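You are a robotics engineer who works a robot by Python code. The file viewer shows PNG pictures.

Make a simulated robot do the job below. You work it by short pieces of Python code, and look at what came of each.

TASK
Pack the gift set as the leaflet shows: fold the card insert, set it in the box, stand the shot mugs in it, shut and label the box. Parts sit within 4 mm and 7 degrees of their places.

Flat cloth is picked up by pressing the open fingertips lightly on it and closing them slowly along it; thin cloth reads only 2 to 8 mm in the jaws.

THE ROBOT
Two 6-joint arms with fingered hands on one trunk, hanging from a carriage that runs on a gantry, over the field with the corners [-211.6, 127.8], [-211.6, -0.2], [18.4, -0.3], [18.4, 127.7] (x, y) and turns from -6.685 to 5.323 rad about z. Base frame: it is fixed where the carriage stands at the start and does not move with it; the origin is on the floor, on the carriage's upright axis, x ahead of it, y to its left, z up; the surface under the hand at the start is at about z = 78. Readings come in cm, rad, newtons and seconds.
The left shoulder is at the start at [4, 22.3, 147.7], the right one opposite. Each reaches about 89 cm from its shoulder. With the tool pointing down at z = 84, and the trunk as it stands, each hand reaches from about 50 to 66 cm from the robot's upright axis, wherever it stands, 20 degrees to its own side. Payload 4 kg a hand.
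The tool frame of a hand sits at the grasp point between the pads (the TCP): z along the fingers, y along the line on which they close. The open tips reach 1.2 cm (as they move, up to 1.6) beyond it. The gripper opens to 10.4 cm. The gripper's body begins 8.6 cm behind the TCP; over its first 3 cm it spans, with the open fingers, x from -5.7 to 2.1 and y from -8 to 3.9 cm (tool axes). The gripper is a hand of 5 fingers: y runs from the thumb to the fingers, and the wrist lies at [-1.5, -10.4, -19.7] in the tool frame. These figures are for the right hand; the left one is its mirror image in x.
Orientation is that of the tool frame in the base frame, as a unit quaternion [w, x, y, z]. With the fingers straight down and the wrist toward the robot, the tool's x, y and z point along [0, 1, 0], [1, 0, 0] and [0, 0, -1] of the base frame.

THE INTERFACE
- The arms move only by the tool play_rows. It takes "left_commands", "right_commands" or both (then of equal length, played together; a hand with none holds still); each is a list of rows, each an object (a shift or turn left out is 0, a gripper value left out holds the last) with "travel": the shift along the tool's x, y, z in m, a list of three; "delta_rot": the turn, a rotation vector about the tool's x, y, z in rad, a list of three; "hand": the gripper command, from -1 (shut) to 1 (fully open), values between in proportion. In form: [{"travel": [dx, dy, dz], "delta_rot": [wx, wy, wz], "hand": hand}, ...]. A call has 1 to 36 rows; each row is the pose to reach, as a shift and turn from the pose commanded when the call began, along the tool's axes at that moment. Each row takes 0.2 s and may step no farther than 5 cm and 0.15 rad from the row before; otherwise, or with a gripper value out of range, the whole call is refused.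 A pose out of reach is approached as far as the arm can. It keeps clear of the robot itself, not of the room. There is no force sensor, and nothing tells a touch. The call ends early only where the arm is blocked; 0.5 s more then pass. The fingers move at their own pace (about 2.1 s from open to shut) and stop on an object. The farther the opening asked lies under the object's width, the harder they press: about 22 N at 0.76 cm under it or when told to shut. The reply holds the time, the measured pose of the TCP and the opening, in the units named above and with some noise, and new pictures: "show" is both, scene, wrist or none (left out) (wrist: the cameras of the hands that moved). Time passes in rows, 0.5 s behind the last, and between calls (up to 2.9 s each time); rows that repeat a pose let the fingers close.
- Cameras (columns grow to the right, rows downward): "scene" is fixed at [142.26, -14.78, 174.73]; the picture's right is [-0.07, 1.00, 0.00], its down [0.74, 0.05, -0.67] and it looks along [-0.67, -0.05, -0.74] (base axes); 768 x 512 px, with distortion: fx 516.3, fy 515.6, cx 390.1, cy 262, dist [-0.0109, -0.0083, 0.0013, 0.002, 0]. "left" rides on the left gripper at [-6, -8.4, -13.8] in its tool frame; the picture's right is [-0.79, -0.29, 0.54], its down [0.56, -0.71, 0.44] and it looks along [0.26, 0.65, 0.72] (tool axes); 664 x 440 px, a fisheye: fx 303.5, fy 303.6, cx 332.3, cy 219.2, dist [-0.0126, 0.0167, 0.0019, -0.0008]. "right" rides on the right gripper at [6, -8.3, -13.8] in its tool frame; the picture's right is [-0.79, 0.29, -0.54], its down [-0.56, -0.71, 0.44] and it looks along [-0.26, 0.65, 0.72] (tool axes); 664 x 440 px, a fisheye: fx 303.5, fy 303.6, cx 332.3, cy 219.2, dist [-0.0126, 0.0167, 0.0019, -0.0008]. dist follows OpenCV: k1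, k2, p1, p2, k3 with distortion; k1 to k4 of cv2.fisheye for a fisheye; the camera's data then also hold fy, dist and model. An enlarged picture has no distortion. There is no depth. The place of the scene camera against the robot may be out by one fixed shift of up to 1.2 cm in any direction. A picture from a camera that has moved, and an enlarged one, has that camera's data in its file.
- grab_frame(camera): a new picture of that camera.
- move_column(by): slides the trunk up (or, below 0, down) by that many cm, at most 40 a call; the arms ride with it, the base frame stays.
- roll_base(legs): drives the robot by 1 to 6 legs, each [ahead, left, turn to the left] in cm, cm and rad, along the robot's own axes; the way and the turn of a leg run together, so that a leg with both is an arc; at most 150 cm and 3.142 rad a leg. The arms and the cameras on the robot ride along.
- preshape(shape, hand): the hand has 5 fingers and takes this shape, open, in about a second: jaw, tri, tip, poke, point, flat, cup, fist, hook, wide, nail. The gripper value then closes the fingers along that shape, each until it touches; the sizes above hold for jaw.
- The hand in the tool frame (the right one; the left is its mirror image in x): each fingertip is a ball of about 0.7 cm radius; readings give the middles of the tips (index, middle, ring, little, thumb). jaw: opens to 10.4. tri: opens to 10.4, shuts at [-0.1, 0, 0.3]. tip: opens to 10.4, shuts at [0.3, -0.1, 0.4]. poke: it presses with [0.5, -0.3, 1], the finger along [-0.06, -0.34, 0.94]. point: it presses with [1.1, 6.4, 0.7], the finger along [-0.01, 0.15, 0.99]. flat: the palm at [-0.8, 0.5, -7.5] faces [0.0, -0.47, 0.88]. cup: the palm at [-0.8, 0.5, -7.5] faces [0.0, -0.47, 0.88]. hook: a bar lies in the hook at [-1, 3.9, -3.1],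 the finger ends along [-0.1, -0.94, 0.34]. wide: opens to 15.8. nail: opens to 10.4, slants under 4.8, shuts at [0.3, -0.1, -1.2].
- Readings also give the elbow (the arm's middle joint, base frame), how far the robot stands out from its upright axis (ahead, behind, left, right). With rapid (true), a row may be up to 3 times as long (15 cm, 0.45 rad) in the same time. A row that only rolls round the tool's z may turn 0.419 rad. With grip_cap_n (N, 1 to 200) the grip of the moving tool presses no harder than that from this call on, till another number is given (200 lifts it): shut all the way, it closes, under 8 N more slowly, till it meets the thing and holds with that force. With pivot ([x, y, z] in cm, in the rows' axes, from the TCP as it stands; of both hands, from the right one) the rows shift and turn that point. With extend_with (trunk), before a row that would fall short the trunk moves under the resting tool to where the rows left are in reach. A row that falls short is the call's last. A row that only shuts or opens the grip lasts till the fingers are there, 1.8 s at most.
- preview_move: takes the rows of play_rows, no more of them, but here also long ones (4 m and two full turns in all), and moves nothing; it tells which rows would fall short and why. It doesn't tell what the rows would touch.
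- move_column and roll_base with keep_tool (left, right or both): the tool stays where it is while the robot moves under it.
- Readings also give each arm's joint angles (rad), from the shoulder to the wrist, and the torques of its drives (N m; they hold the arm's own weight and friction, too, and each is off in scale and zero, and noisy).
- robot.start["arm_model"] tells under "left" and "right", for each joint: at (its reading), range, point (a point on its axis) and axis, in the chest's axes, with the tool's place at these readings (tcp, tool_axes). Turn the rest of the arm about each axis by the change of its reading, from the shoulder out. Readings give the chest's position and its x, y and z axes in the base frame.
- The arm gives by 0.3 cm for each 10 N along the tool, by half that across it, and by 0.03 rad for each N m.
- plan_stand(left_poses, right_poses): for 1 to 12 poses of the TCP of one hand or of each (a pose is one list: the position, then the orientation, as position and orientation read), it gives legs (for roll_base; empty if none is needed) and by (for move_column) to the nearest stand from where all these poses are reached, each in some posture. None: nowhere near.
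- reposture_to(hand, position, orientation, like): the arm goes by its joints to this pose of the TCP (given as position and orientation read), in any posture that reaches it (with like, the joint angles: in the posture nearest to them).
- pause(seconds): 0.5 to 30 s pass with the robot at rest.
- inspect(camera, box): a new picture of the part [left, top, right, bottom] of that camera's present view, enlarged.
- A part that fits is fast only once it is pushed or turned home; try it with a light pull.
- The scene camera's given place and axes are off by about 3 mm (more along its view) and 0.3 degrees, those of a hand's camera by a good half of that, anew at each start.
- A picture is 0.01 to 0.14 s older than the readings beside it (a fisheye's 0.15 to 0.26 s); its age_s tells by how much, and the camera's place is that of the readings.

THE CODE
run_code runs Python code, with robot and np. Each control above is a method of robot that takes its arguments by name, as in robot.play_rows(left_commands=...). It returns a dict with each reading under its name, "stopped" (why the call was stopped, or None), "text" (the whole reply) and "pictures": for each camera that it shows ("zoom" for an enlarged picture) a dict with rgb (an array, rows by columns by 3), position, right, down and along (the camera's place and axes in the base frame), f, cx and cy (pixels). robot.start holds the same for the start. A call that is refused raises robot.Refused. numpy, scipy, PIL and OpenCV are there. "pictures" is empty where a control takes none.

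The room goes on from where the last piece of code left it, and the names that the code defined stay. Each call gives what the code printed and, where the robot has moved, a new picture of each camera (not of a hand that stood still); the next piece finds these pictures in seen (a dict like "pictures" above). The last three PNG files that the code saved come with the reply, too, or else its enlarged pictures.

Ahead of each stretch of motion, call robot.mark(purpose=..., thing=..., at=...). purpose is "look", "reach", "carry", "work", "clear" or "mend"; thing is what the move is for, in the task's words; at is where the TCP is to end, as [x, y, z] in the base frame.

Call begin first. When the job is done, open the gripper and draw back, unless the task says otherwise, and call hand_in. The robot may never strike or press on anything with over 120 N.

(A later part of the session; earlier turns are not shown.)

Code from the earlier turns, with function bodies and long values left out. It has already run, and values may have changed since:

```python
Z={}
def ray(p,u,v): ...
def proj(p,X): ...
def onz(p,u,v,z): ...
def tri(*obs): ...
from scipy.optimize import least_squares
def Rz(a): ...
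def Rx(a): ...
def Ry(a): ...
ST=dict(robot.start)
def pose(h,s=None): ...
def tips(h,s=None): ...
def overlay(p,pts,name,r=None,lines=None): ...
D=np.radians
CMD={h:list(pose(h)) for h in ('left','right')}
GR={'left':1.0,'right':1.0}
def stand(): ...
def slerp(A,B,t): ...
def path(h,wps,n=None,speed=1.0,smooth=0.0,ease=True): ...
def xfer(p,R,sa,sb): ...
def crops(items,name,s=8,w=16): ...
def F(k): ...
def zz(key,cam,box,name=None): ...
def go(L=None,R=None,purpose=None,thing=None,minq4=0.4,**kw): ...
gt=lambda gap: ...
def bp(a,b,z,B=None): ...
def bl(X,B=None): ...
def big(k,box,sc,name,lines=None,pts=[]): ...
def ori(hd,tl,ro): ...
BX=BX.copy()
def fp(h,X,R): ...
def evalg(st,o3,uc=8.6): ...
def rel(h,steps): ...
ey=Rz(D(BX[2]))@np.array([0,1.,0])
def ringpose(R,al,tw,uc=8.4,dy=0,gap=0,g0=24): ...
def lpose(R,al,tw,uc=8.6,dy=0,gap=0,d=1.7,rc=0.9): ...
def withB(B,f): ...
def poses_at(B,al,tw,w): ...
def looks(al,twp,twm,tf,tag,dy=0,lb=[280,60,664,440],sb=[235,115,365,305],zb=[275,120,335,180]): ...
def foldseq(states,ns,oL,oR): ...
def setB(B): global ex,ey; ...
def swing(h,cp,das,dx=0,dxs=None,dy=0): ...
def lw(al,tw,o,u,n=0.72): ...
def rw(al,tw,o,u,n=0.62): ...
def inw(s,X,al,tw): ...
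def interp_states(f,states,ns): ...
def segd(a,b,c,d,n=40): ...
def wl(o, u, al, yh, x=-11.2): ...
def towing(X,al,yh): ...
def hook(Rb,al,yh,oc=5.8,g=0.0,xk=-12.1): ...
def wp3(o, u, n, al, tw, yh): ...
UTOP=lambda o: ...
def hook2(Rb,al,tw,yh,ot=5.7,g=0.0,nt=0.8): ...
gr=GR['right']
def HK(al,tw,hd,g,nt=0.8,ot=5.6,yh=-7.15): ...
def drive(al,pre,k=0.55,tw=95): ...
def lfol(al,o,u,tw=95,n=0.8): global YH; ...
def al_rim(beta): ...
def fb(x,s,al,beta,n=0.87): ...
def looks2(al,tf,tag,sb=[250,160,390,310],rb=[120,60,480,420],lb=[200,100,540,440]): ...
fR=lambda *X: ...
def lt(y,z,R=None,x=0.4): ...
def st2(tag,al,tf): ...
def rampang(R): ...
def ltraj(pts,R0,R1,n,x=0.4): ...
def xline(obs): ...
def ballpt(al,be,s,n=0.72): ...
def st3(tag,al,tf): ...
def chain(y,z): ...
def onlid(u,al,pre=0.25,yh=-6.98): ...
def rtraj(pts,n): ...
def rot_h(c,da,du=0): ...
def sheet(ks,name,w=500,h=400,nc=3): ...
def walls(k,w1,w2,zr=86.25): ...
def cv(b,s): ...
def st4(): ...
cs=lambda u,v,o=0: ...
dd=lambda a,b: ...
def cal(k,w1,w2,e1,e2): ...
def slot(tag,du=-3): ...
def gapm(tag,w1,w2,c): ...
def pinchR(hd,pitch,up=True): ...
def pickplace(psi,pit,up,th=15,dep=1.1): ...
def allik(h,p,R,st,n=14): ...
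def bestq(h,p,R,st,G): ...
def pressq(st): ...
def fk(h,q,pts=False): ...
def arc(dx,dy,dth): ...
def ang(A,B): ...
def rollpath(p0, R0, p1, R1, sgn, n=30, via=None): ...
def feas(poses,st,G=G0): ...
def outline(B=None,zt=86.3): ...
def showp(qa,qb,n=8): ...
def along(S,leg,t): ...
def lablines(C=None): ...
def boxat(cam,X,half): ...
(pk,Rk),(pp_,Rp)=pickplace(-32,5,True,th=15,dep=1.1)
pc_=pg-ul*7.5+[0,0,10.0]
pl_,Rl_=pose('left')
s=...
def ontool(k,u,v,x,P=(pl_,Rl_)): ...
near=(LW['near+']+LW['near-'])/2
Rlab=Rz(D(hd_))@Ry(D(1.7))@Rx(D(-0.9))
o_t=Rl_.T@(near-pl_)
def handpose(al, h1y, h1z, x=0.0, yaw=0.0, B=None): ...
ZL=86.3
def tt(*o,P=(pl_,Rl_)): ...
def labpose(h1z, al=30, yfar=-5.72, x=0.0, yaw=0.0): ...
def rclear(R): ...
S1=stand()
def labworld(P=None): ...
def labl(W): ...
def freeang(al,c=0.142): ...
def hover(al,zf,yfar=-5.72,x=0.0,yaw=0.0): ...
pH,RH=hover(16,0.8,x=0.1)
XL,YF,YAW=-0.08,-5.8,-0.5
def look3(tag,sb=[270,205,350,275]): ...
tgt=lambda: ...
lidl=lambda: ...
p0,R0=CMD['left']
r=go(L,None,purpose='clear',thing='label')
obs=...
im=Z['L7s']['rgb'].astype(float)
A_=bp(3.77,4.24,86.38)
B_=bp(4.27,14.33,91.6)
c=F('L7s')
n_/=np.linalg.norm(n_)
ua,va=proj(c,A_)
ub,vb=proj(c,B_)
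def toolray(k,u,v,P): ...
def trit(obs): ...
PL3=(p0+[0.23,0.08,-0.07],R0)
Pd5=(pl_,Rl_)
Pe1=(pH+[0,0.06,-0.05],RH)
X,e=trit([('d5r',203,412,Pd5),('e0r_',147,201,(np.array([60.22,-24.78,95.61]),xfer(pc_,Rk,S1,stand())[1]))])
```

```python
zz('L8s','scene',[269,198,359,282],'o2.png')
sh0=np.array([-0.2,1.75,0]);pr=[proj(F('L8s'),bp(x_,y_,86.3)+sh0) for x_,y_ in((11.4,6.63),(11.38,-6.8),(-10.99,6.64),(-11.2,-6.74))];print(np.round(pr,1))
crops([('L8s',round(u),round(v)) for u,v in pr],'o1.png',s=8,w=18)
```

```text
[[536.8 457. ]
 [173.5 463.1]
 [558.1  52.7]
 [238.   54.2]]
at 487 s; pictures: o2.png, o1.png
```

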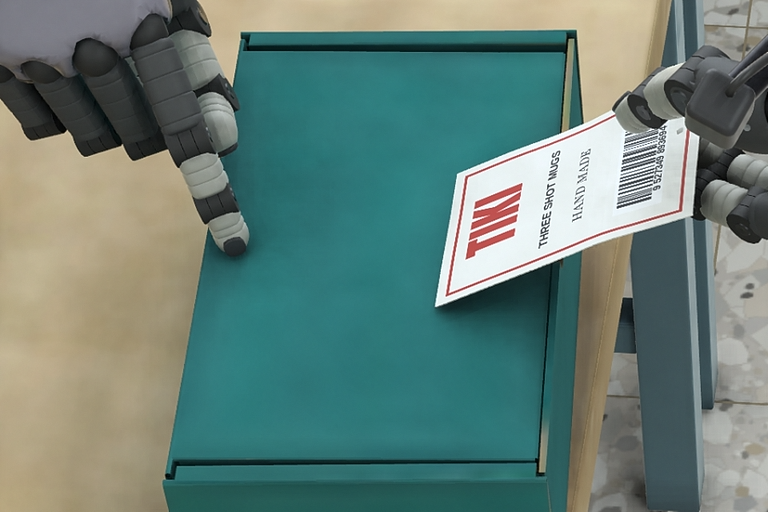

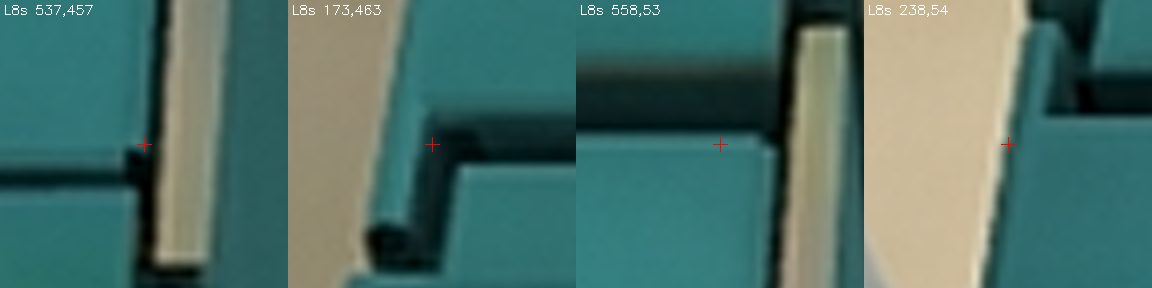

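```python
BXold=BX.copy();p_now,R_now=pose('left')
fp_,fm_,np_=bp(3.77,4.24,86.38),bp(-3.76,4.64,86.29),bp(4.27,14.33,91.6)
ref=np.array([(11.4,6.63),(11.38,-6.8),(-10.99,6.64),(-11.2,-6.74)])
Wc=np.array([onz(F('L8s'),u,v,86.3) for u,v in((535,455.7),(172.5,458.5),(563.5,51.8),(242.5,50.3))])
s=least_squares(lambda B:(np.array([bl(w,B)[:2] for w in Wc])-ref).ravel(),BX);print(s.x.round(2),s.fun.round(2));setB(s.x)
lat=(fp_-fm_)/np.linalg.norm(fp_-fm_);hdl=np.degrees(np.arctan2(lat[1],lat[0]))-90;hdl2=np.degrees(np.arctan2((fp_-np_)[1],(fp_-np_)[0]));print(hdl,hdl2,BX[2]-90)
Rlab=Rz(D((hdl+hdl2)/2))@Ry(D(23))@Rx(D(0.5));near=np_-Rlab[:,1]*3.8
o_t=R_now.T@(near-p_now);R_t=R_now.T@Rlab;print(o_t)
print('check far+',bl(near+Rlab@[3.8,3.8,0]+Rz(D(hdl))@Ry(D(29.7))@[7.58,0,0]).round(2),bl(fp_).round(2))
pH,RH=hover(22,0.8,YF,0.1,0);print(bl(CMD['left'][0]).round(2),bl(pH).round(2),np.degrees(ang(RH,CMD['left'][1])))
for pz in((pH,RH),labpose(1.8,22,YF,0.1,0)[0]): print(bestq('left',pz[0],pz[1],stand(),[ST['left_joint angles']])[:2])
for yy in(-4,-2.5,0,4): print(yy,bestq('right',*fR(0.2,yy,86.2)[:2],stand(),[ST['right_joint angles']])[:2])
```

```text
[ 56.37 -38.73   4.87  24.65  14.13   8.36] [ 0.    0.    0.    0.01  0.01  0.03 -0.02 -0.04]
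Traceback (most recent call last):
  File "code379", line 5, in <module>
    s=least_squares(lambda B:(np.array([bl(w,B)[:2] for w in Wc])-ref).ravel(),BX);print(s.x.round(2),s.fun.round(2));setB(s.x)
                                                                                                                      ~~~~^^^^^
  File "code240", line 15, in setB
    BX[:3]=B;ey=Rz(D(BX[2]))@np.array([0,1.,0]);ex=Rz(D(BX[2]))@np.array([1.,0,0])
    ~~^^^^
ValueError: could not broadcast input array from shape (6,) into shape (3,)
at 487 s; pictures: none, as the robot has not moved
```

```python
setB(s.x[:3])
lat=(fp_-fm_)/np.linalg.norm(fp_-fm_);hdl=np.degrees(np.arctan2(lat[1],lat[0]))-90;hdl2=np.degrees(np.arctan2((fp_-np_)[1],(fp_-np_)[0]));print(hdl,hdl2,BX[2]-90)
Rlab=Rz(D((hdl+hdl2)/2))@Ry(D(23))@Rx(D(0.5));near=np_-Rlab[:,1]*3.8
o_t=R_now.T@(near-p_now);R_t=R_now.T@Rlab;print(o_t)
print('check far+',bl(near+Rlab@[3.8,3.8,0]+Rz(D(hdl))@Ry(D(29.7))@[7.58,0,0]).round(2),bl(fp_).round(2))
pH,RH=hover(22,0.8,YF,0.1,0);print(bl(CMD['left'][0]).round(2),bl(pH).round(2),np.degrees(ang(RH,CMD['left'][1])))
for pz in((pH,RH),labpose(1.8,22,YF,0.1,0)[0]): print(bestq('left',pz[0],pz[1],stand(),[ST['left_joint angles']])[:2])
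for yy in(-4,-2.5,0,4): print(yy,bestq('right',*fR(0.2,yy,86.2)[:2],stand(),[ST['right_joint angles']])[:2])
print(bl(tips('right')[0]))
```

```text
-87.49074250695507 -87.2869152616235 -85.13145548274241
[ 0.41080455  0.91543601 -1.19406993]
check far+ [ 3.89  2.48 86.36] [ 3.92  2.46 86.38]
[ 0.14 11.14 91.8 ] [-0.19  2.27 93.32] 2.715897357543087
(np.float64(0.21202625942257503), array([ 0.37903365,  0.06550512,  0.        ,  1.42785354, -2.56631757,
        1.73797374, -0.9038134 ]))
(np.float64(0.24224303885981113), array([ 0.3264089 ,  0.07994554,  0.        ,  1.38886502, -2.55775696,
        1.6606353 , -0.95309722]))
-4 (np.float64(0.39005893844268263), array([ 0.68994716, -0.17891773,  0.        ,  0.84005894,  0.67056247,
       -1.37790811, -1.0985255 ]))
-2.5 (np.float64(0.44263316568407596), array([ 0.63047594, -0.20080196,  0.        ,  0.93790987,  0.64156233,
       -1.40619673, -1.07005401]))
0 (np.float64(0.19360870747582637), array([ 0.54454221, -0.23977856,  0.        ,  1.07078579,  0.59384516,
       -1.44322945, -1.03721977]))
4 (np.float64(-0.24233605802643565), array([ 0.42587002, -0.30931325,  0.        ,  1.23530124,  0.51462036,
       -1.48664462, -1.01195251]))
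[ 0.45347602 -5.90474717 86.75207963]
at 487 s; pictures: none, as the robot has not moved
```

```python
g1=GR['left'];pa=CMD['left'][0]
L=path('left',[(pa+[0,0,2.2]-ey*0.8,slerp(CMD['left'][1],RH,0.3),g1),(pH+ey*2+[0,0,0.5],RH,g1),(pH,RH,g1)],n=11,smooth=0.3)
Rr_=path('right',[fR(0.3,-5.7,89.0),fR(0.0,-4.9,91.0)],n=8)
r=go(L,Rr_,purpose='mend',thing='label')
print(ST['left_fingertips'])
look3('M1',[277,205,357,275])
```

```text
left pos [ 56.17 -36.52  93.25] err [ 0.18 -0.04 -0.07] rot err [ 0.001 -0.003  0.002] gap 1.4 
   q [0.382, 0.066, 0.0, 1.422, -2.569, 1.735, -0.904] tau [14.35, -0.34, -0.48, 6.65, 1.28, -0.15, -0.04] elb [49.63, 1.15, 104.29]
right pos [ 51.03 -46.17  89.81] err [-0.01  0.03 -0.03] rot err [0.    0.003 0.004] gap 9.59 
   q [0.686, -0.182, 0.0, 1.004, 0.653, -1.506, -1.0] tau [19.51, -2.93, 0.05, 7.36, 0.36, 0.21, 0.08] elb [22.0, -29.39, 110.53]
[[-0.73, 1.43, 0.41], [1.06, 1.26, 0.38], [2.64, -0.68, -5.58], [4.24, -0.87, -6.24], [0.04, -1.5, 0.31]]
at 489 s; pictures: scene, right, left, o1.png, o2.png, o3.png
```

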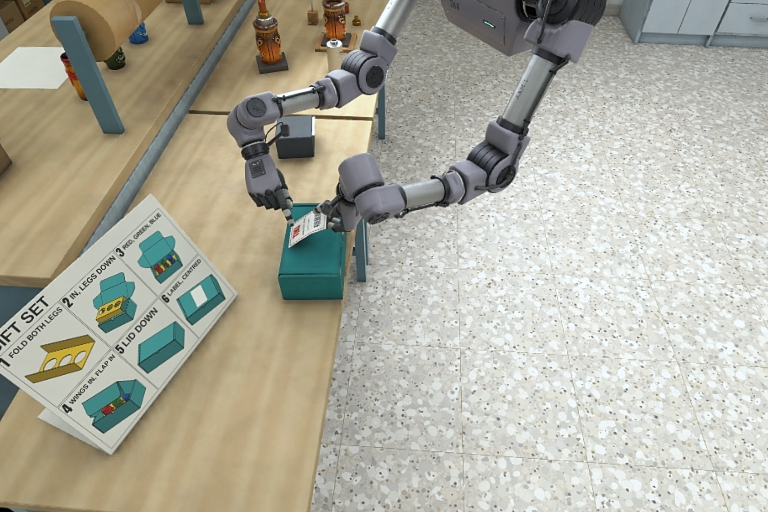

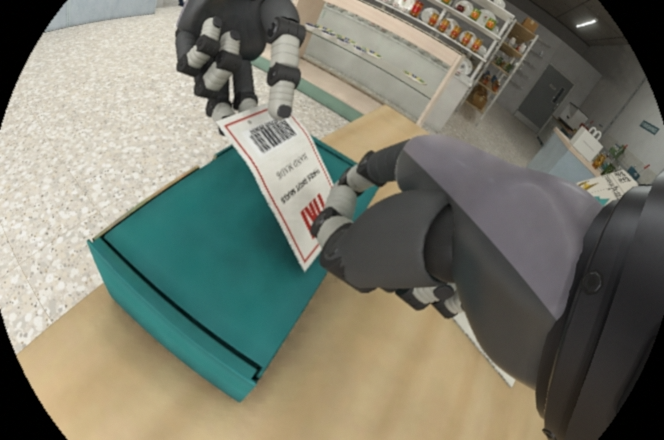

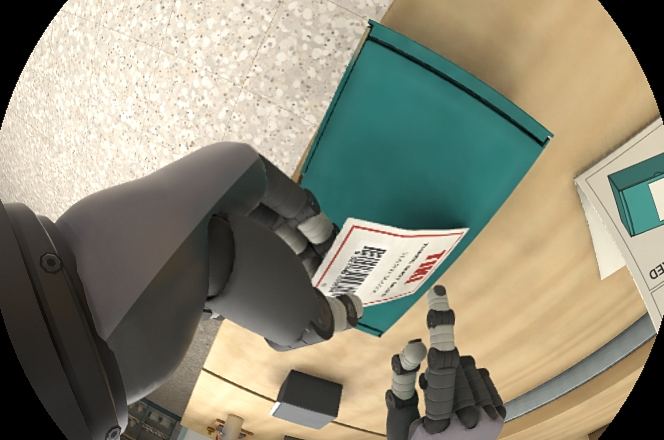

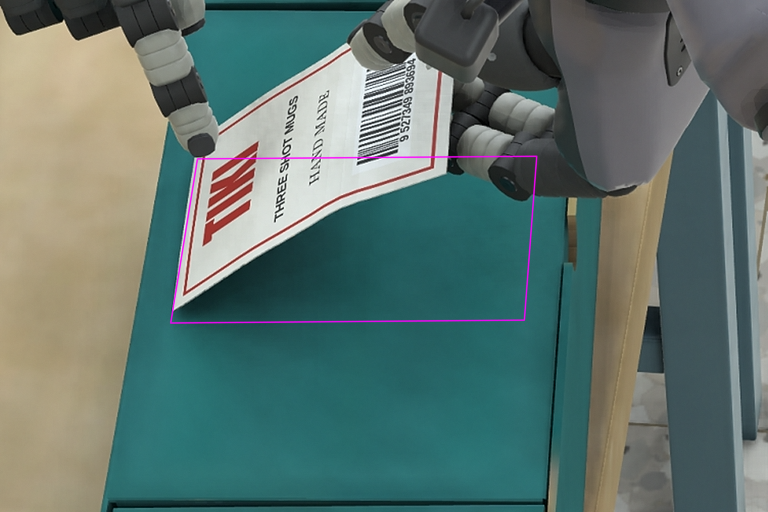

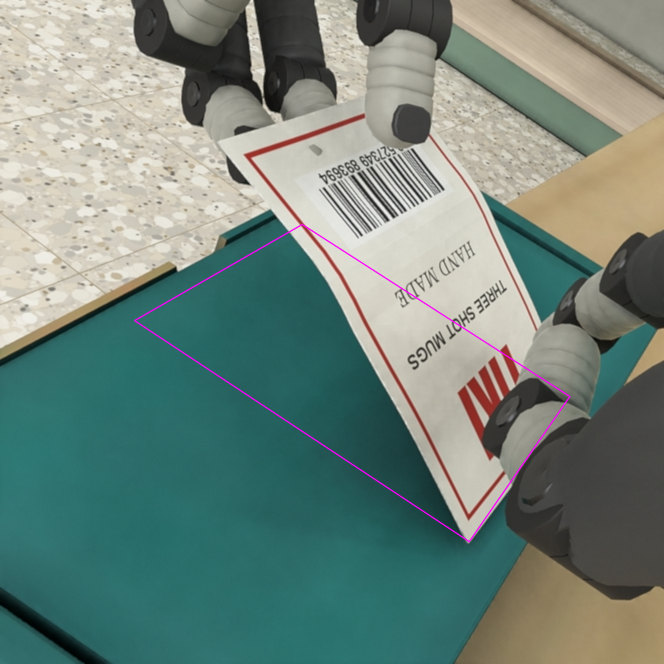

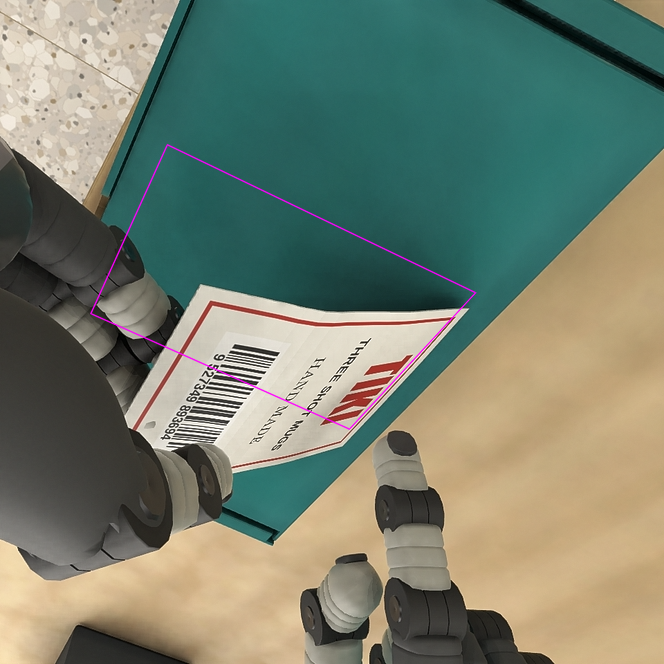

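```python
obs={'far+':[('M1s',172,312),('M1l',469,309)],'far-':[('M1r',469,542),('M1l',343,445)],
'near+':[('M1s',447,174),('M1l',200,285)]}
for k,o in obs.items():
    X,e=tri(*[(F(a),u,v) for a,u,v in o]);print(k,bl(X).round(2),e)
b,g=freeang(22);print('model near z',ZL+.08+.8+3.79*(np.sin(b)+np.sin(g)+np.sin(D(22))),'y',YF+3.79*(np.cos(b)+np.cos(g)+np.cos(D(22))))
print('near- on z',bl(onz(F('M1r'),217,136,93.1)).round(2))
zz('M2s','scene',[269,198,359,282]);zz('M2l','left',[340,10,570,240])
for i,k in enumerate('sl'): overlay(F('M2'+k),[],'o%d.png'%(i+1),lines=lidl()+tgt())
```

```text
far+ [ 3.48 -5.81 86.51] [0.12, 0.12]
far- [-4.06 -5.75 86.96] [0.04, 0.04]
near+ [ 3.88  3.63 92.9 ] [0.1, 0.1]
model near z 93.13452271779154 y 3.784265999525396
near- on z [-3.03  4.03 93.1 ]
at 489 s; pictures: o1.png, o2.png
```

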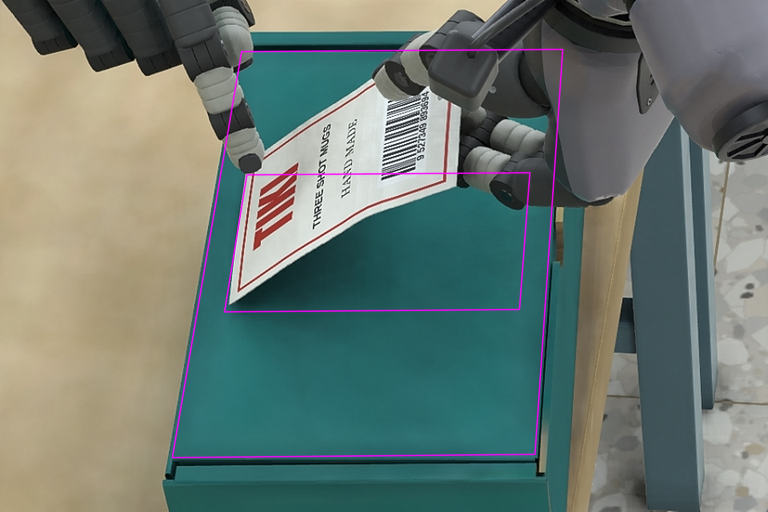

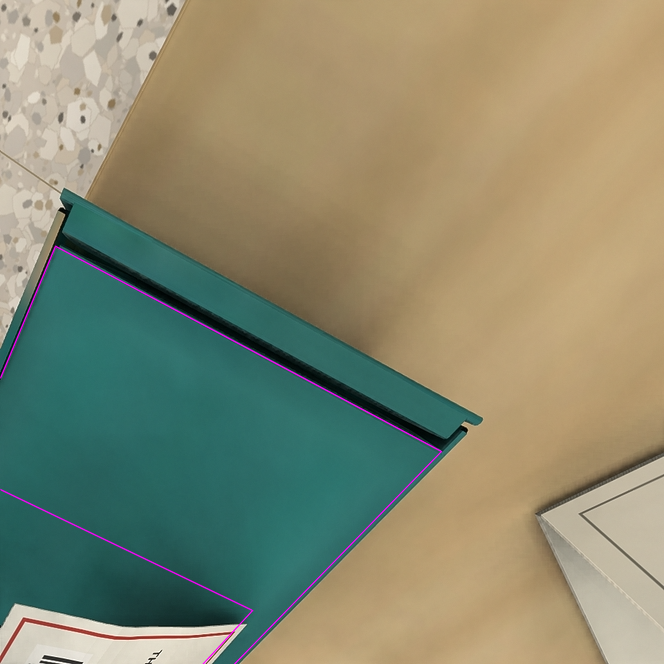

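```python
p_now,R_now=CMD['left']
lat=bp(3.48,-5.81,86.51)-bp(-4.06,-5.75,86.96);lat/=np.linalg.norm(lat)
e1=-ey*np.cos(D(23))+np.array([0,0,-1.])*np.sin(D(23));e1-=lat*(e1@lat);e1/=np.linalg.norm(e1)
Rlab=np.column_stack([e1,lat,np.cross(e1,lat)]);near=bp(3.88,3.66,92.9)-lat*3.8
o_t=R_now.T@(near-p_now);R_t=R_now.T@Rlab
XL=0.19;YF=-5.82
L=[hover(23,0.55,YF,XL)+(g1,),hover(23,0.15,YF,XL)+(g1,)]
b,g=freeang(23);h0=3.79*(np.sin(b)+np.sin(g))
for t in (0.08,0.22,0.38,0.55,0.72,0.88,1.0):
    (p,R),bg=labpose(h0*(1-t)+1.8*t,al=23,yfar=YF,x=XL);L.append((p,R,g1))
for p,R,g in L: print(bl(p).round(2),round(np.degrees(ang(R,CMD['left'][1])),1))
Rr_=path('right',[fR(0.1,-4.1,89.0)],n=len(L))
r=go(L,Rr_,purpose='mend',thing='label')
print(ST['left_fingertips'])
look3('M3',[277,205,357,275])
```

```text
[-0.09  2.26 93.21] 3.4
[-0.09  2.26 92.81] 3.4
[-0.09  2.43 92.44] 3.4
[-0.09  2.69 92.04] 3.4
[-0.09  2.95 91.59] 3.4
[-0.09  3.18 91.11] 3.4
[-0.09  3.37 90.63] 3.4
[-0.09  3.52 90.18] 3.4
[-0.09  3.61 89.84] 3.4
left pos [ 56.1  -35.13  89.74] err [ 0.12  0.01 -0.1 ] rot err [-0.002 -0.002 -0.001] gap 1.47 
   q [0.312, 0.066, 0.0, 1.436, -2.623, 1.658, -0.949] tau [13.77, 0.24, -0.45, 6.55, 1.21, -0.09, -0.03] elb [48.14, 3.11, 103.2]
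right pos [ 51.16 -45.28  87.82] err [ 0.09  0.11 -0.02] rot err [0.    0.003 0.004] gap 9.59 
   q [0.668, -0.187, 0.0, 0.963, 0.649, -1.463, -1.031] tau [18.52, -3.15, 0.08, 7.64, 0.32, 0.19, 0.09] elb [21.97, -29.3, 110.26]
[[-0.73, 1.43, 0.41], [0.95, 1.39, 0.48], [2.64, -0.68, -5.58], [4.24, -0.87, -6.24], [0.04, -1.5, 0.31]]
at 492 s; pictures: scene, right, left, o1.png, o2.png, o3.png
```

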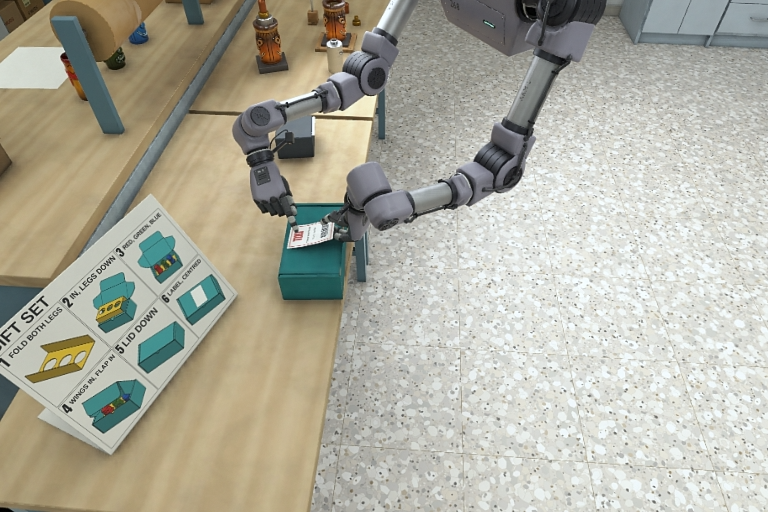

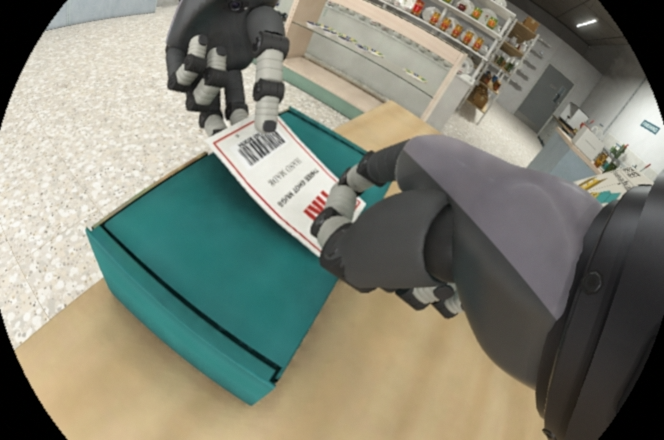

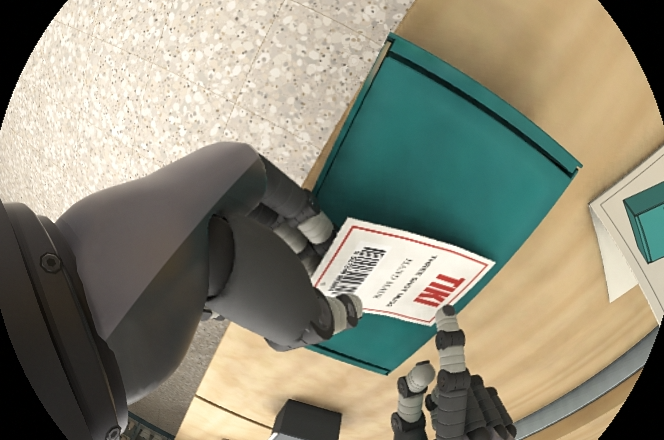

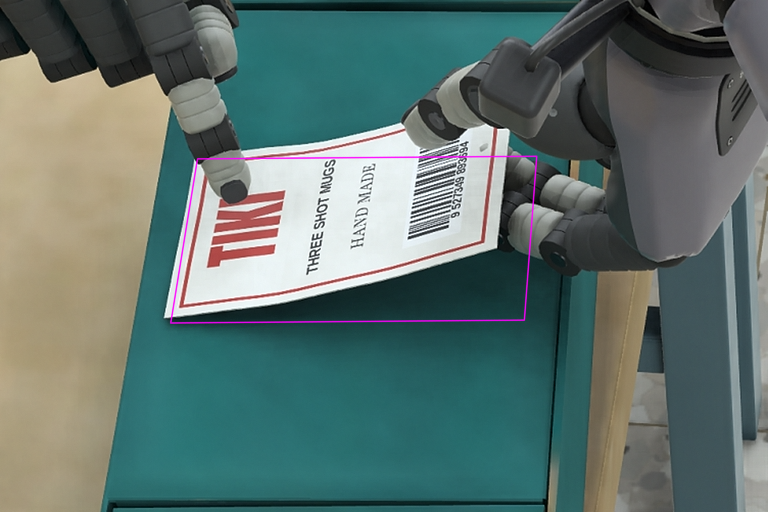

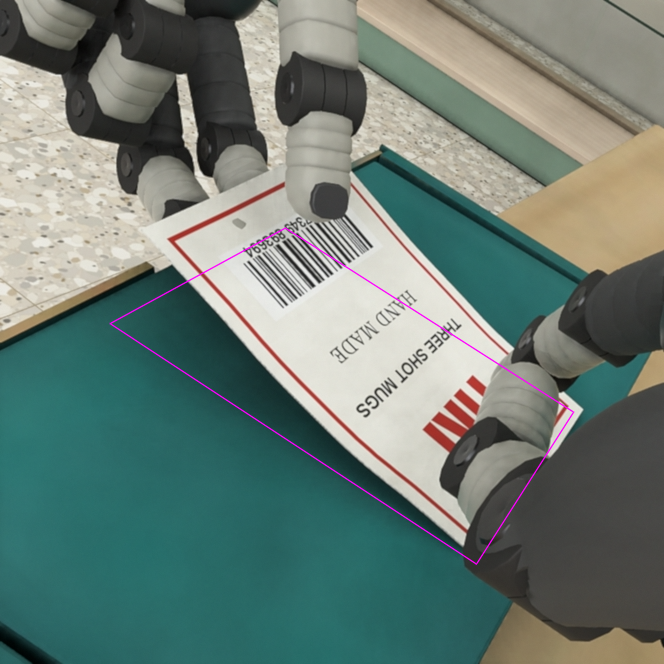

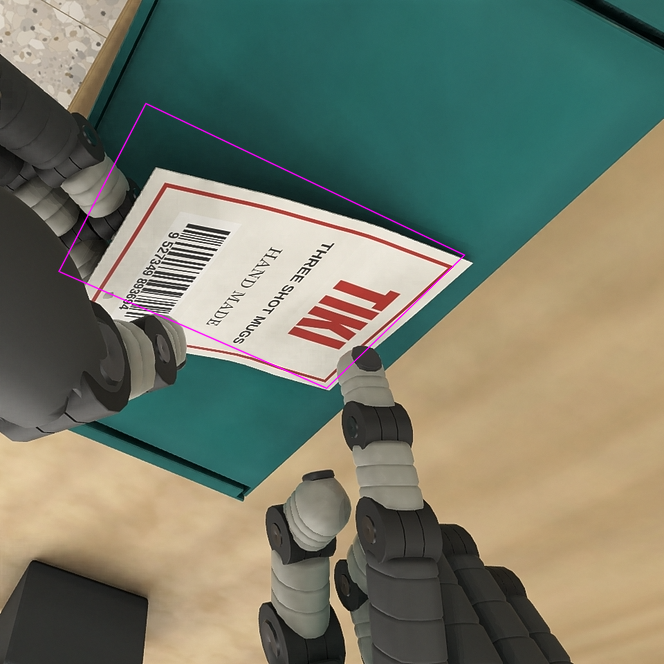

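```python
obs={'far+':[('M3s',164,318),('M3l',472,263),('M3r',583,404)],'near+':[('M3s',497,248),('M3l',156,168)]}
for k,o in obs.items():
    X,e=tri(*[(F(a),u,v) for a,u,v in o]);print(k,bl(X).round(2),e)
for z in(86.4,86.5): print('far- left',bl(onz(F('M3l'),327,390,z)).round(2),'side - right',bl(onz(F('M3r'),462,544,z)).round(2))
print('near- right',bl(onz(F('M3r'),142,230,89.7)).round(2),bl(onz(F('M3r'),142,230,89.4)).round(2))
```

```text
far+ [ 4.07 -5.87 86.79] [0.05, 0.06, 0.03]
near+ [ 3.97  4.98 89.71] [0.06, 0.06]
far- left [-3.72 -5.86 86.4 ] side - right [-3.3  -5.17 86.4 ]
far- left [-3.63 -5.77 86.5 ] side - right [-3.39 -5.17 86.5 ]
near- right [-3.49  4.98 89.7 ] [-3.17  5.25 89.4 ]
at 492 s; pictures: none, as the robot has not moved
```

```python
tauR0=np.array(ST['right_joint torques']);tauL0=np.array(ST['left_joint torques'])
r=go(None,[fR(0.1,-3.9,z) for z in(88.4,87.6,87.1,86.7,86.35,86.1)],purpose='work',thing='label')
st4();print(ST['left_fingertips'])
look3('M4',[277,205,357,275])
```

```text
right pos [ 51.08 -45.3   85.46] err [ 0.03 -0.11  0.52] rot err [ 0.006 -0.017  0.007] gap 0.0 
   q [0.691, -0.175, 0.0, 0.843, 0.693, -1.384, -1.108] tau [14.45, -2.79, 0.15, 5.21, -0.62, 0.69, 0.02] elb [21.95, -29.93, 110.65]
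[-0.73, 1.43, 0.41] [1.21, 6.52, -0.09] W [-0.57 -0.88 -0.41] [ 2.66 -0.71 -9.45]
L [ 0.42  3.51 88.35] R [ 0.24 -3.8  86.86] Lerr [-0.05 -0.17  0.07] Rerr [ 0.03 -0.11  0.52]
[[-0.73, 1.43, 0.41], [1.01, 1.29, 0.41], [2.64, -0.68, -5.58], [4.24, -0.87, -6.24], [0.04, -1.5, 0.31]]
at 493 s; pictures: scene, right, o1.png, o2.png, o3.png
```

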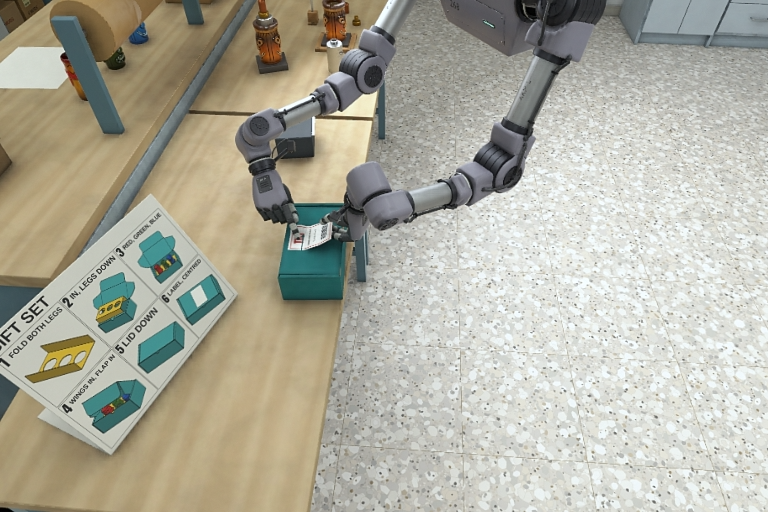

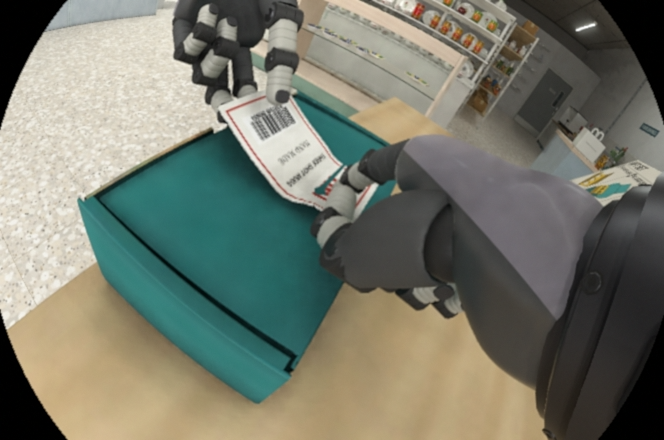

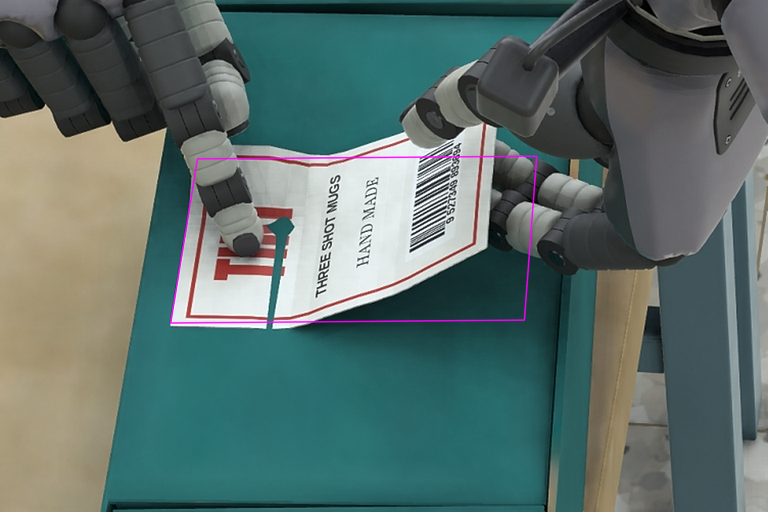

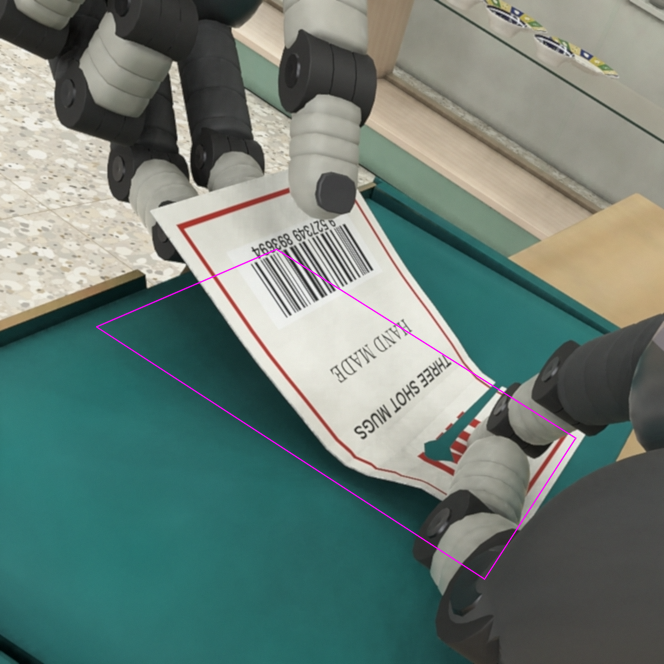

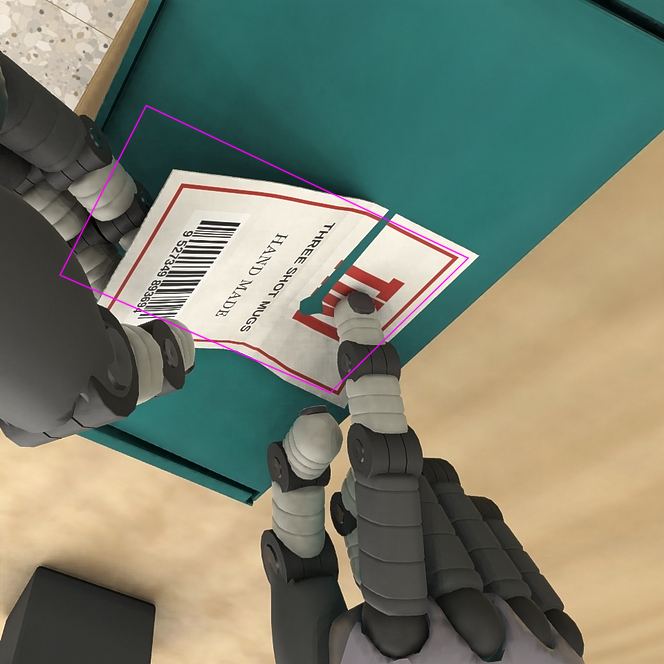

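```python
obs={'far+':[('M4s',170,325),('M4l',479,256),('M4r',583,433)],'near+':[('M4s',487,247),('M4l',173,169)],'far-':[('M4l',340,408),('M4r',490,520)]}
for k,o in obs.items():
    X,e=tri(*[(F(a),u,v) for a,u,v in o]);print(k,bl(X).round(2),e)
print('near- right',[bl(onz(F('M4r'),151,210,z)).round(2) for z in(89.7,90,90.3)])
print(bl(tips('left')).round(2))
zz('M5r','right',[190,80,390,230],'o1.png');zz('M5l','left',[300,200,520,350],'o2.png');zz('M5s','scene',[284,215,344,255],'o3.png')
```

```text
far+ [ 4.25 -5.8  86.57] [0.11, 0.05, 0.07]
near+ [ 4.63  4.75 90.43] [0.07, 0.07]
far- [-2.97 -5.29 87.65] [0.2, 0.2]
near- right [array([-2.9 ,  5.02, 89.7 ]), array([-3.35,  4.67, 90.  ]), array([-3.8 ,  4.32, 90.3 ])]
[[ 0.42  3.51 88.35]
 [-1.11  4.23 88.77]
 [ 0.17  8.46 93.56]
 [-0.93  9.58 94.31]
 [-0.46  2.5  91.07]]
at 493 s; pictures: o1.png, o2.png, o3.png
```

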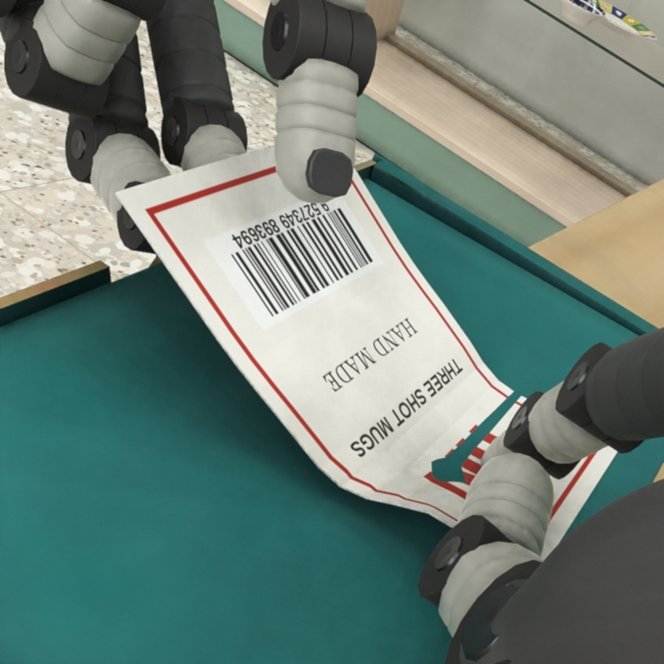

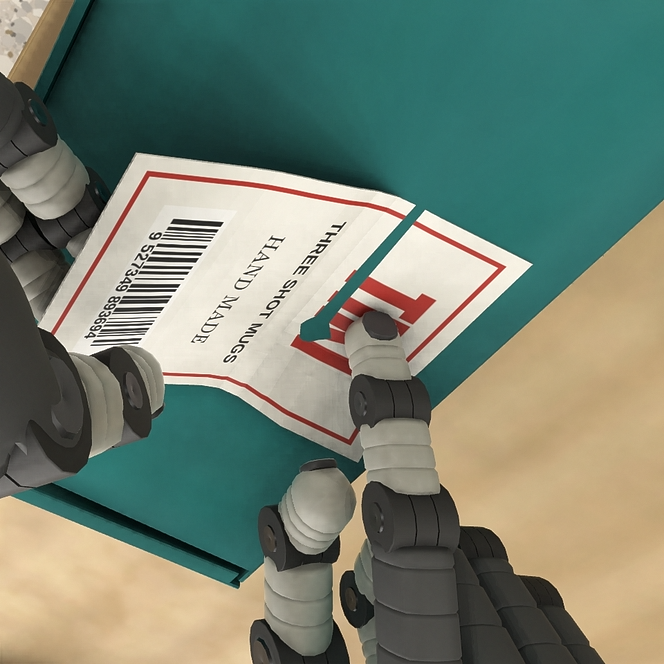

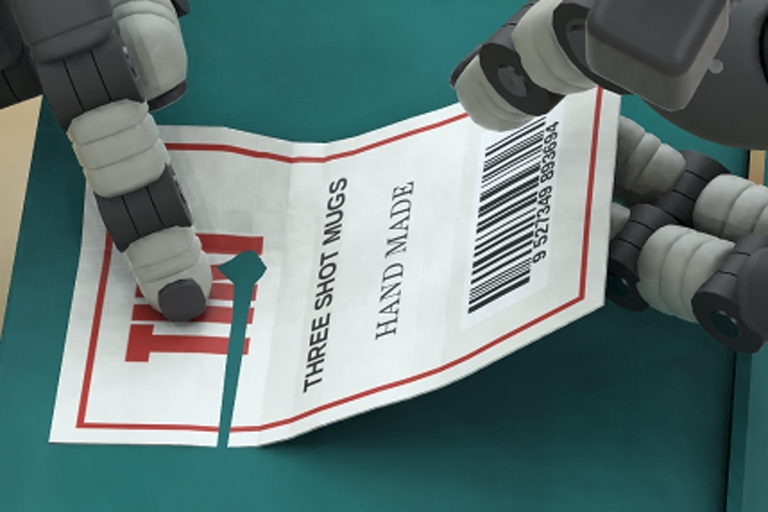

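```python
p0,R0=CMD['left']
L=path('left',[(p0+ey*2.2+[0,0,0.1],R0,g1)],n=4)
r=go(L,None,purpose='clear',thing='label')
st4()
look3('M6',[277,205,357,275])
```

```text
left pos [ 55.9  -33.    89.97] err [ 0.11 -0.05  0.03] rot err [-0.    -0.003 -0.001] gap 1.47 
   q [0.258, 0.099, 0.0, 1.513, -2.588, 1.677, -0.937] tau [12.85, 0.66, -0.31, 6.13, 1.33, -0.21, -0.13] elb [48.05, 4.9, 102.48]
[-0.73, 1.43, 0.41] [1.2, 6.38, -0.1] W [-0.02 -0.15 -1.44] [ 0.07 -1.28 -9.15]
L [ 0.59  5.82 88.41] R [ 0.36 -3.95 86.76] Lerr [ 0.11 -0.05  0.03] Rerr [ 0.29 -0.18  0.41]
at 495 s; pictures: scene, left, o1.png, o2.png, o3.png
```

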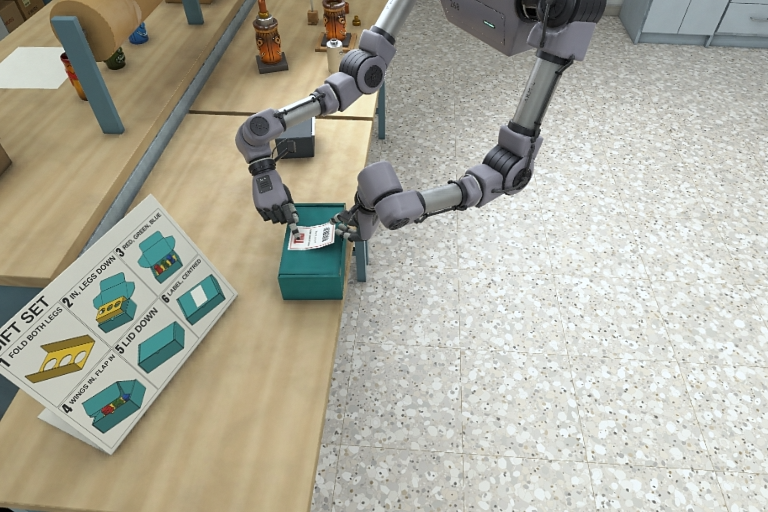

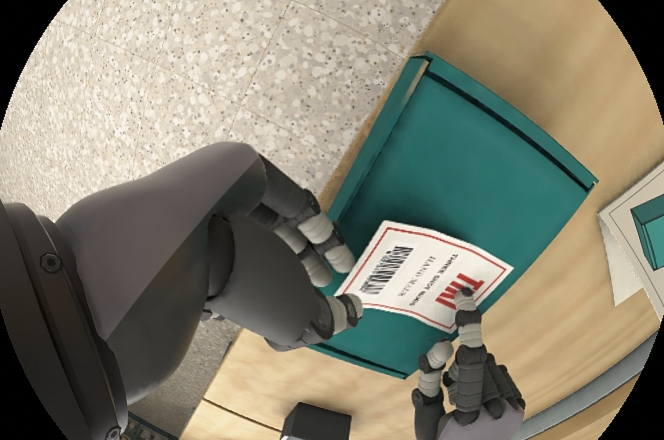

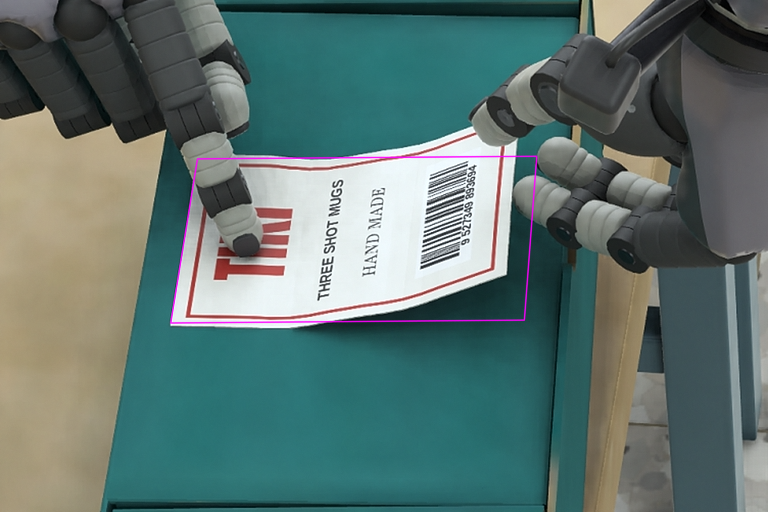

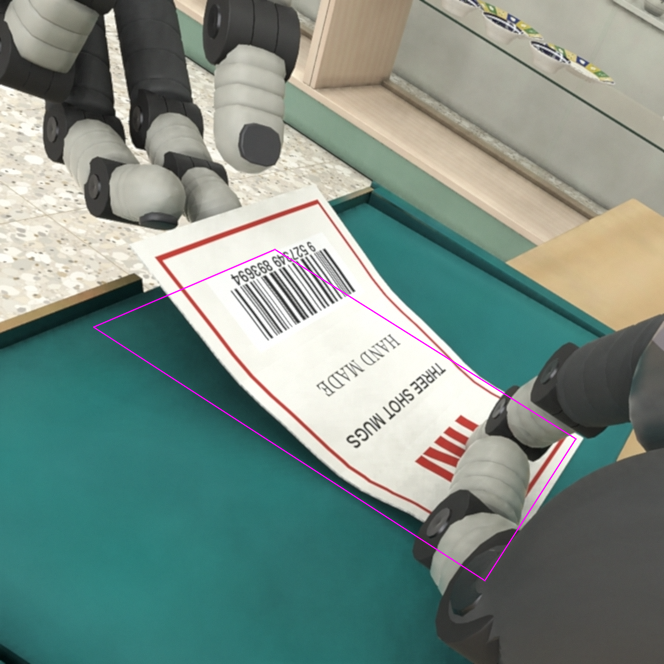

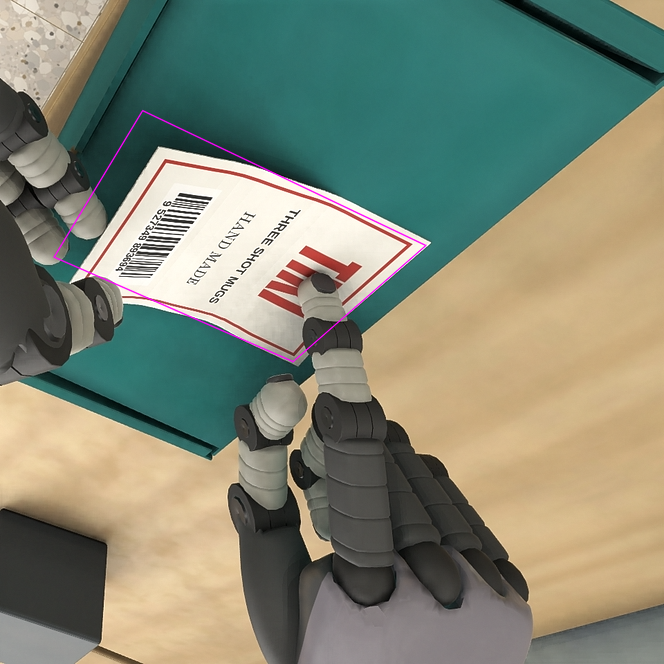

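```python
obs={'far+':[('M6s',170,325),('M6l',431,243),('M6r',583,437)],'near+':[('M6s',507,275),('M6l',159,147),('M6r',316,184)]}
for k,o in obs.items():
    X,e=tri(*[(F(a),u,v) for a,u,v in o]);print(k,bl(X).round(2),e)
print('far+ scene',[bl(onz(F('M6s'),170,325,z)).round(2) for z in(86.3,86.45)])
print('h2+ scene',[bl(onz(F('M6s'),292,328,z)).round(2) for z in(86.1,86.25)])
zz('M7s','scene',[269,198,359,282],'o1.png');overlay(F('M7s'),[],'o1.png',lines=lidl()+tgt())
zz('M7l','left',[380,30,620,270]);overlay(F('M7l'),[],'o2.png',lines=lidl()+tgt())
for o in((15,8,14),(25,8,10),(35,8,5),(40,10,0),(45,5,10)):
    R=ori(*o);print(o,round(rclear(R),1),[[round(float(bestq('right',fp('right',bp(xx,yy,86.0),R)[0],R,stand(),[ST['right_joint angles']])[0]),2) for xx in(-2.3,0.2,2.7)] for yy in(-3.9,0,3.8)])
```

```text
far+ [ 4.16 -5.82 86.47] [0.09, 0.02, 0.11]
near+ [ 4.34  5.18 88.87] [0.13, 0.08, 0.15]
far+ scene [array([ 3.98, -5.77, 86.3 ]), array([ 4.13, -5.73, 86.45])]
h2+ scene [array([ 3.97, -1.86, 86.1 ]), array([ 4.12, -1.83, 86.25])]
(15, 8, 14) 1.3 [[0.51, 0.39, 0.2], [0.24, 0.2, 0.17], [-0.16, -0.22, -0.24]]
(25, 8, 10) 1.4 [[0.34, 0.12, -9.0], [0.37, 0.33, 0.3], [-0.03, -0.06, -0.07]]
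(35, 8, 5) 1.4 [[0.11, -9.0, -9.0], [0.41, 0.31, 0.03], [0.06, 0.04, 0.04]]
(40, 10, 0) 1.1 [[0.08, -9.0, -9.0], [0.43, 0.29, -0.0], [0.1, 0.08, 0.08]]
(45, 5, 10) 1.7 [[-9.0, -9.0, -9.0], [-9.0, -9.0, -9.0], [0.24, -9.0, -9.0]]
at 495 s; pictures: o1.png, o2.png
```

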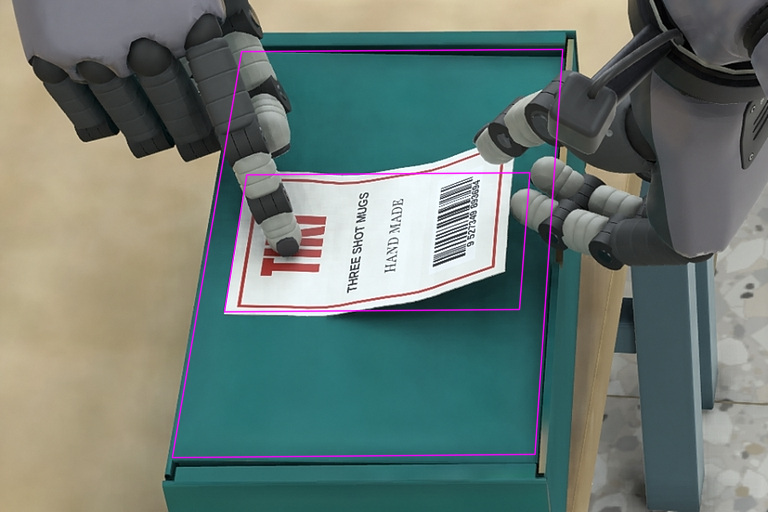

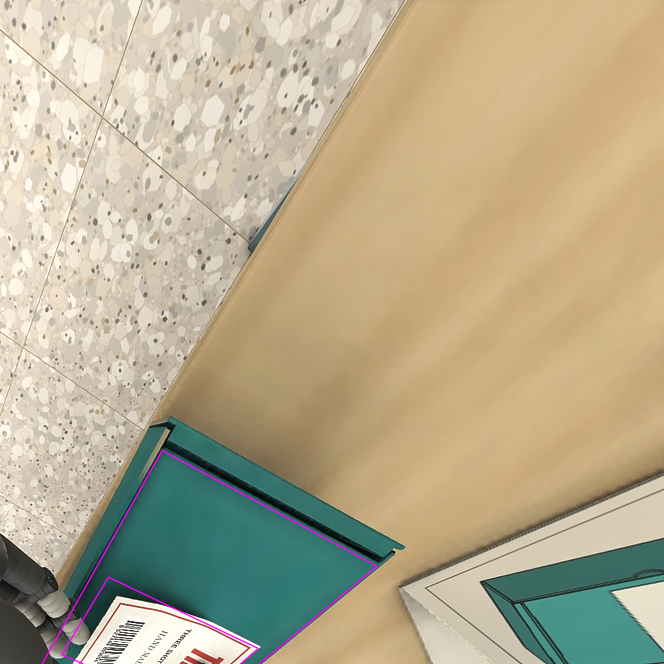

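```python
def fo(x,y,z,o): return fp('right',bp(x,y,z),ori(*o))+(gr,)
oA,oB,oC=(15,8,14),(28,8,9),(41,9,2)
mix=lambda a,b,t: tuple(np.array(a)*(1-t)+np.array(b)*t)
Rr_=[fo(0.2,-3.9,87.0,oA),fo(0.2,-3.3,88.0,mix(oA,oB,.2)),fo(0.3,-1.4,88.5,mix(oA,oB,.65)),fo(0.3,-0.1,88.0,oB),fo(0.3,0,87.0,oB),fo(0.3,0,86.3,oB),fo(0.3,0,85.95,oB),fo(0.3,0,85.95,oB),
 fo(0.3,0,86.9,oB),fo(0.3,0.5,88.3,mix(oB,oC,.2)),fo(0.35,2.3,89.3,mix(oB,oC,.65)),fo(0.4,3.6,88.8,oC),fo(0.4,3.7,87.6,oC),fo(0.4,3.75,86.7,oC),fo(0.4,3.75,86.15,oC),fo(0.4,3.75,85.85,oC)]
p0,R0=CMD['left'];g2=gt(3.0)
L=path('left',[(p0+ey*3+[0,0,1.2],R0,g1),(p0+ey*8+[0,0,3.5],R0,g2)],n=8,smooth=0.3)
tauR0=np.array(ST['right_joint torques'])
r=go(L,Rr_,purpose='work',thing='label')
if r is not None:
    st4();look3('M8',[277,205,357,275])
```

```text
left pos [ 55.24 -24.94  93.32] err [ 0.13  0.04 -0.12] rot err [-0.002 -0.002 -0.001] gap 3.06 
   q [0.099, 0.274, 0.0, 1.805, -2.4, 1.758, -0.82] tau [9.25, 3.75, -0.44, 6.19, 1.33, -0.28, -0.03] elb [49.23, 12.95, 102.23]
right pos [ 52.49 -39.77  85.09] err [0.06 0.07 0.29] rot err [ 0.015 -0.012  0.006] gap 0.0 
   q [0.658, -0.274, 0.0, 0.885, 0.607, -1.525, -1.489] tau [14.45, -3.97, 0.06, 5.14, -0.92, 0.7, 0.02] elb [23.66, -26.91, 110.54]
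[-0.68, 2.13, 0.45] [1.2, 6.38, -0.1] W [ 1.46  4.99 -2.03] [ 3.3   1.4  -0.25]
L [ 0.61 14.24 91.15] R [ 0.37  3.97 86.35] Lerr [ 0.13  0.04 -0.12] Rerr [0.06 0.07 0.29]
at 499 s; pictures: scene, right, left, o1.png, o2.png, o3.png
```

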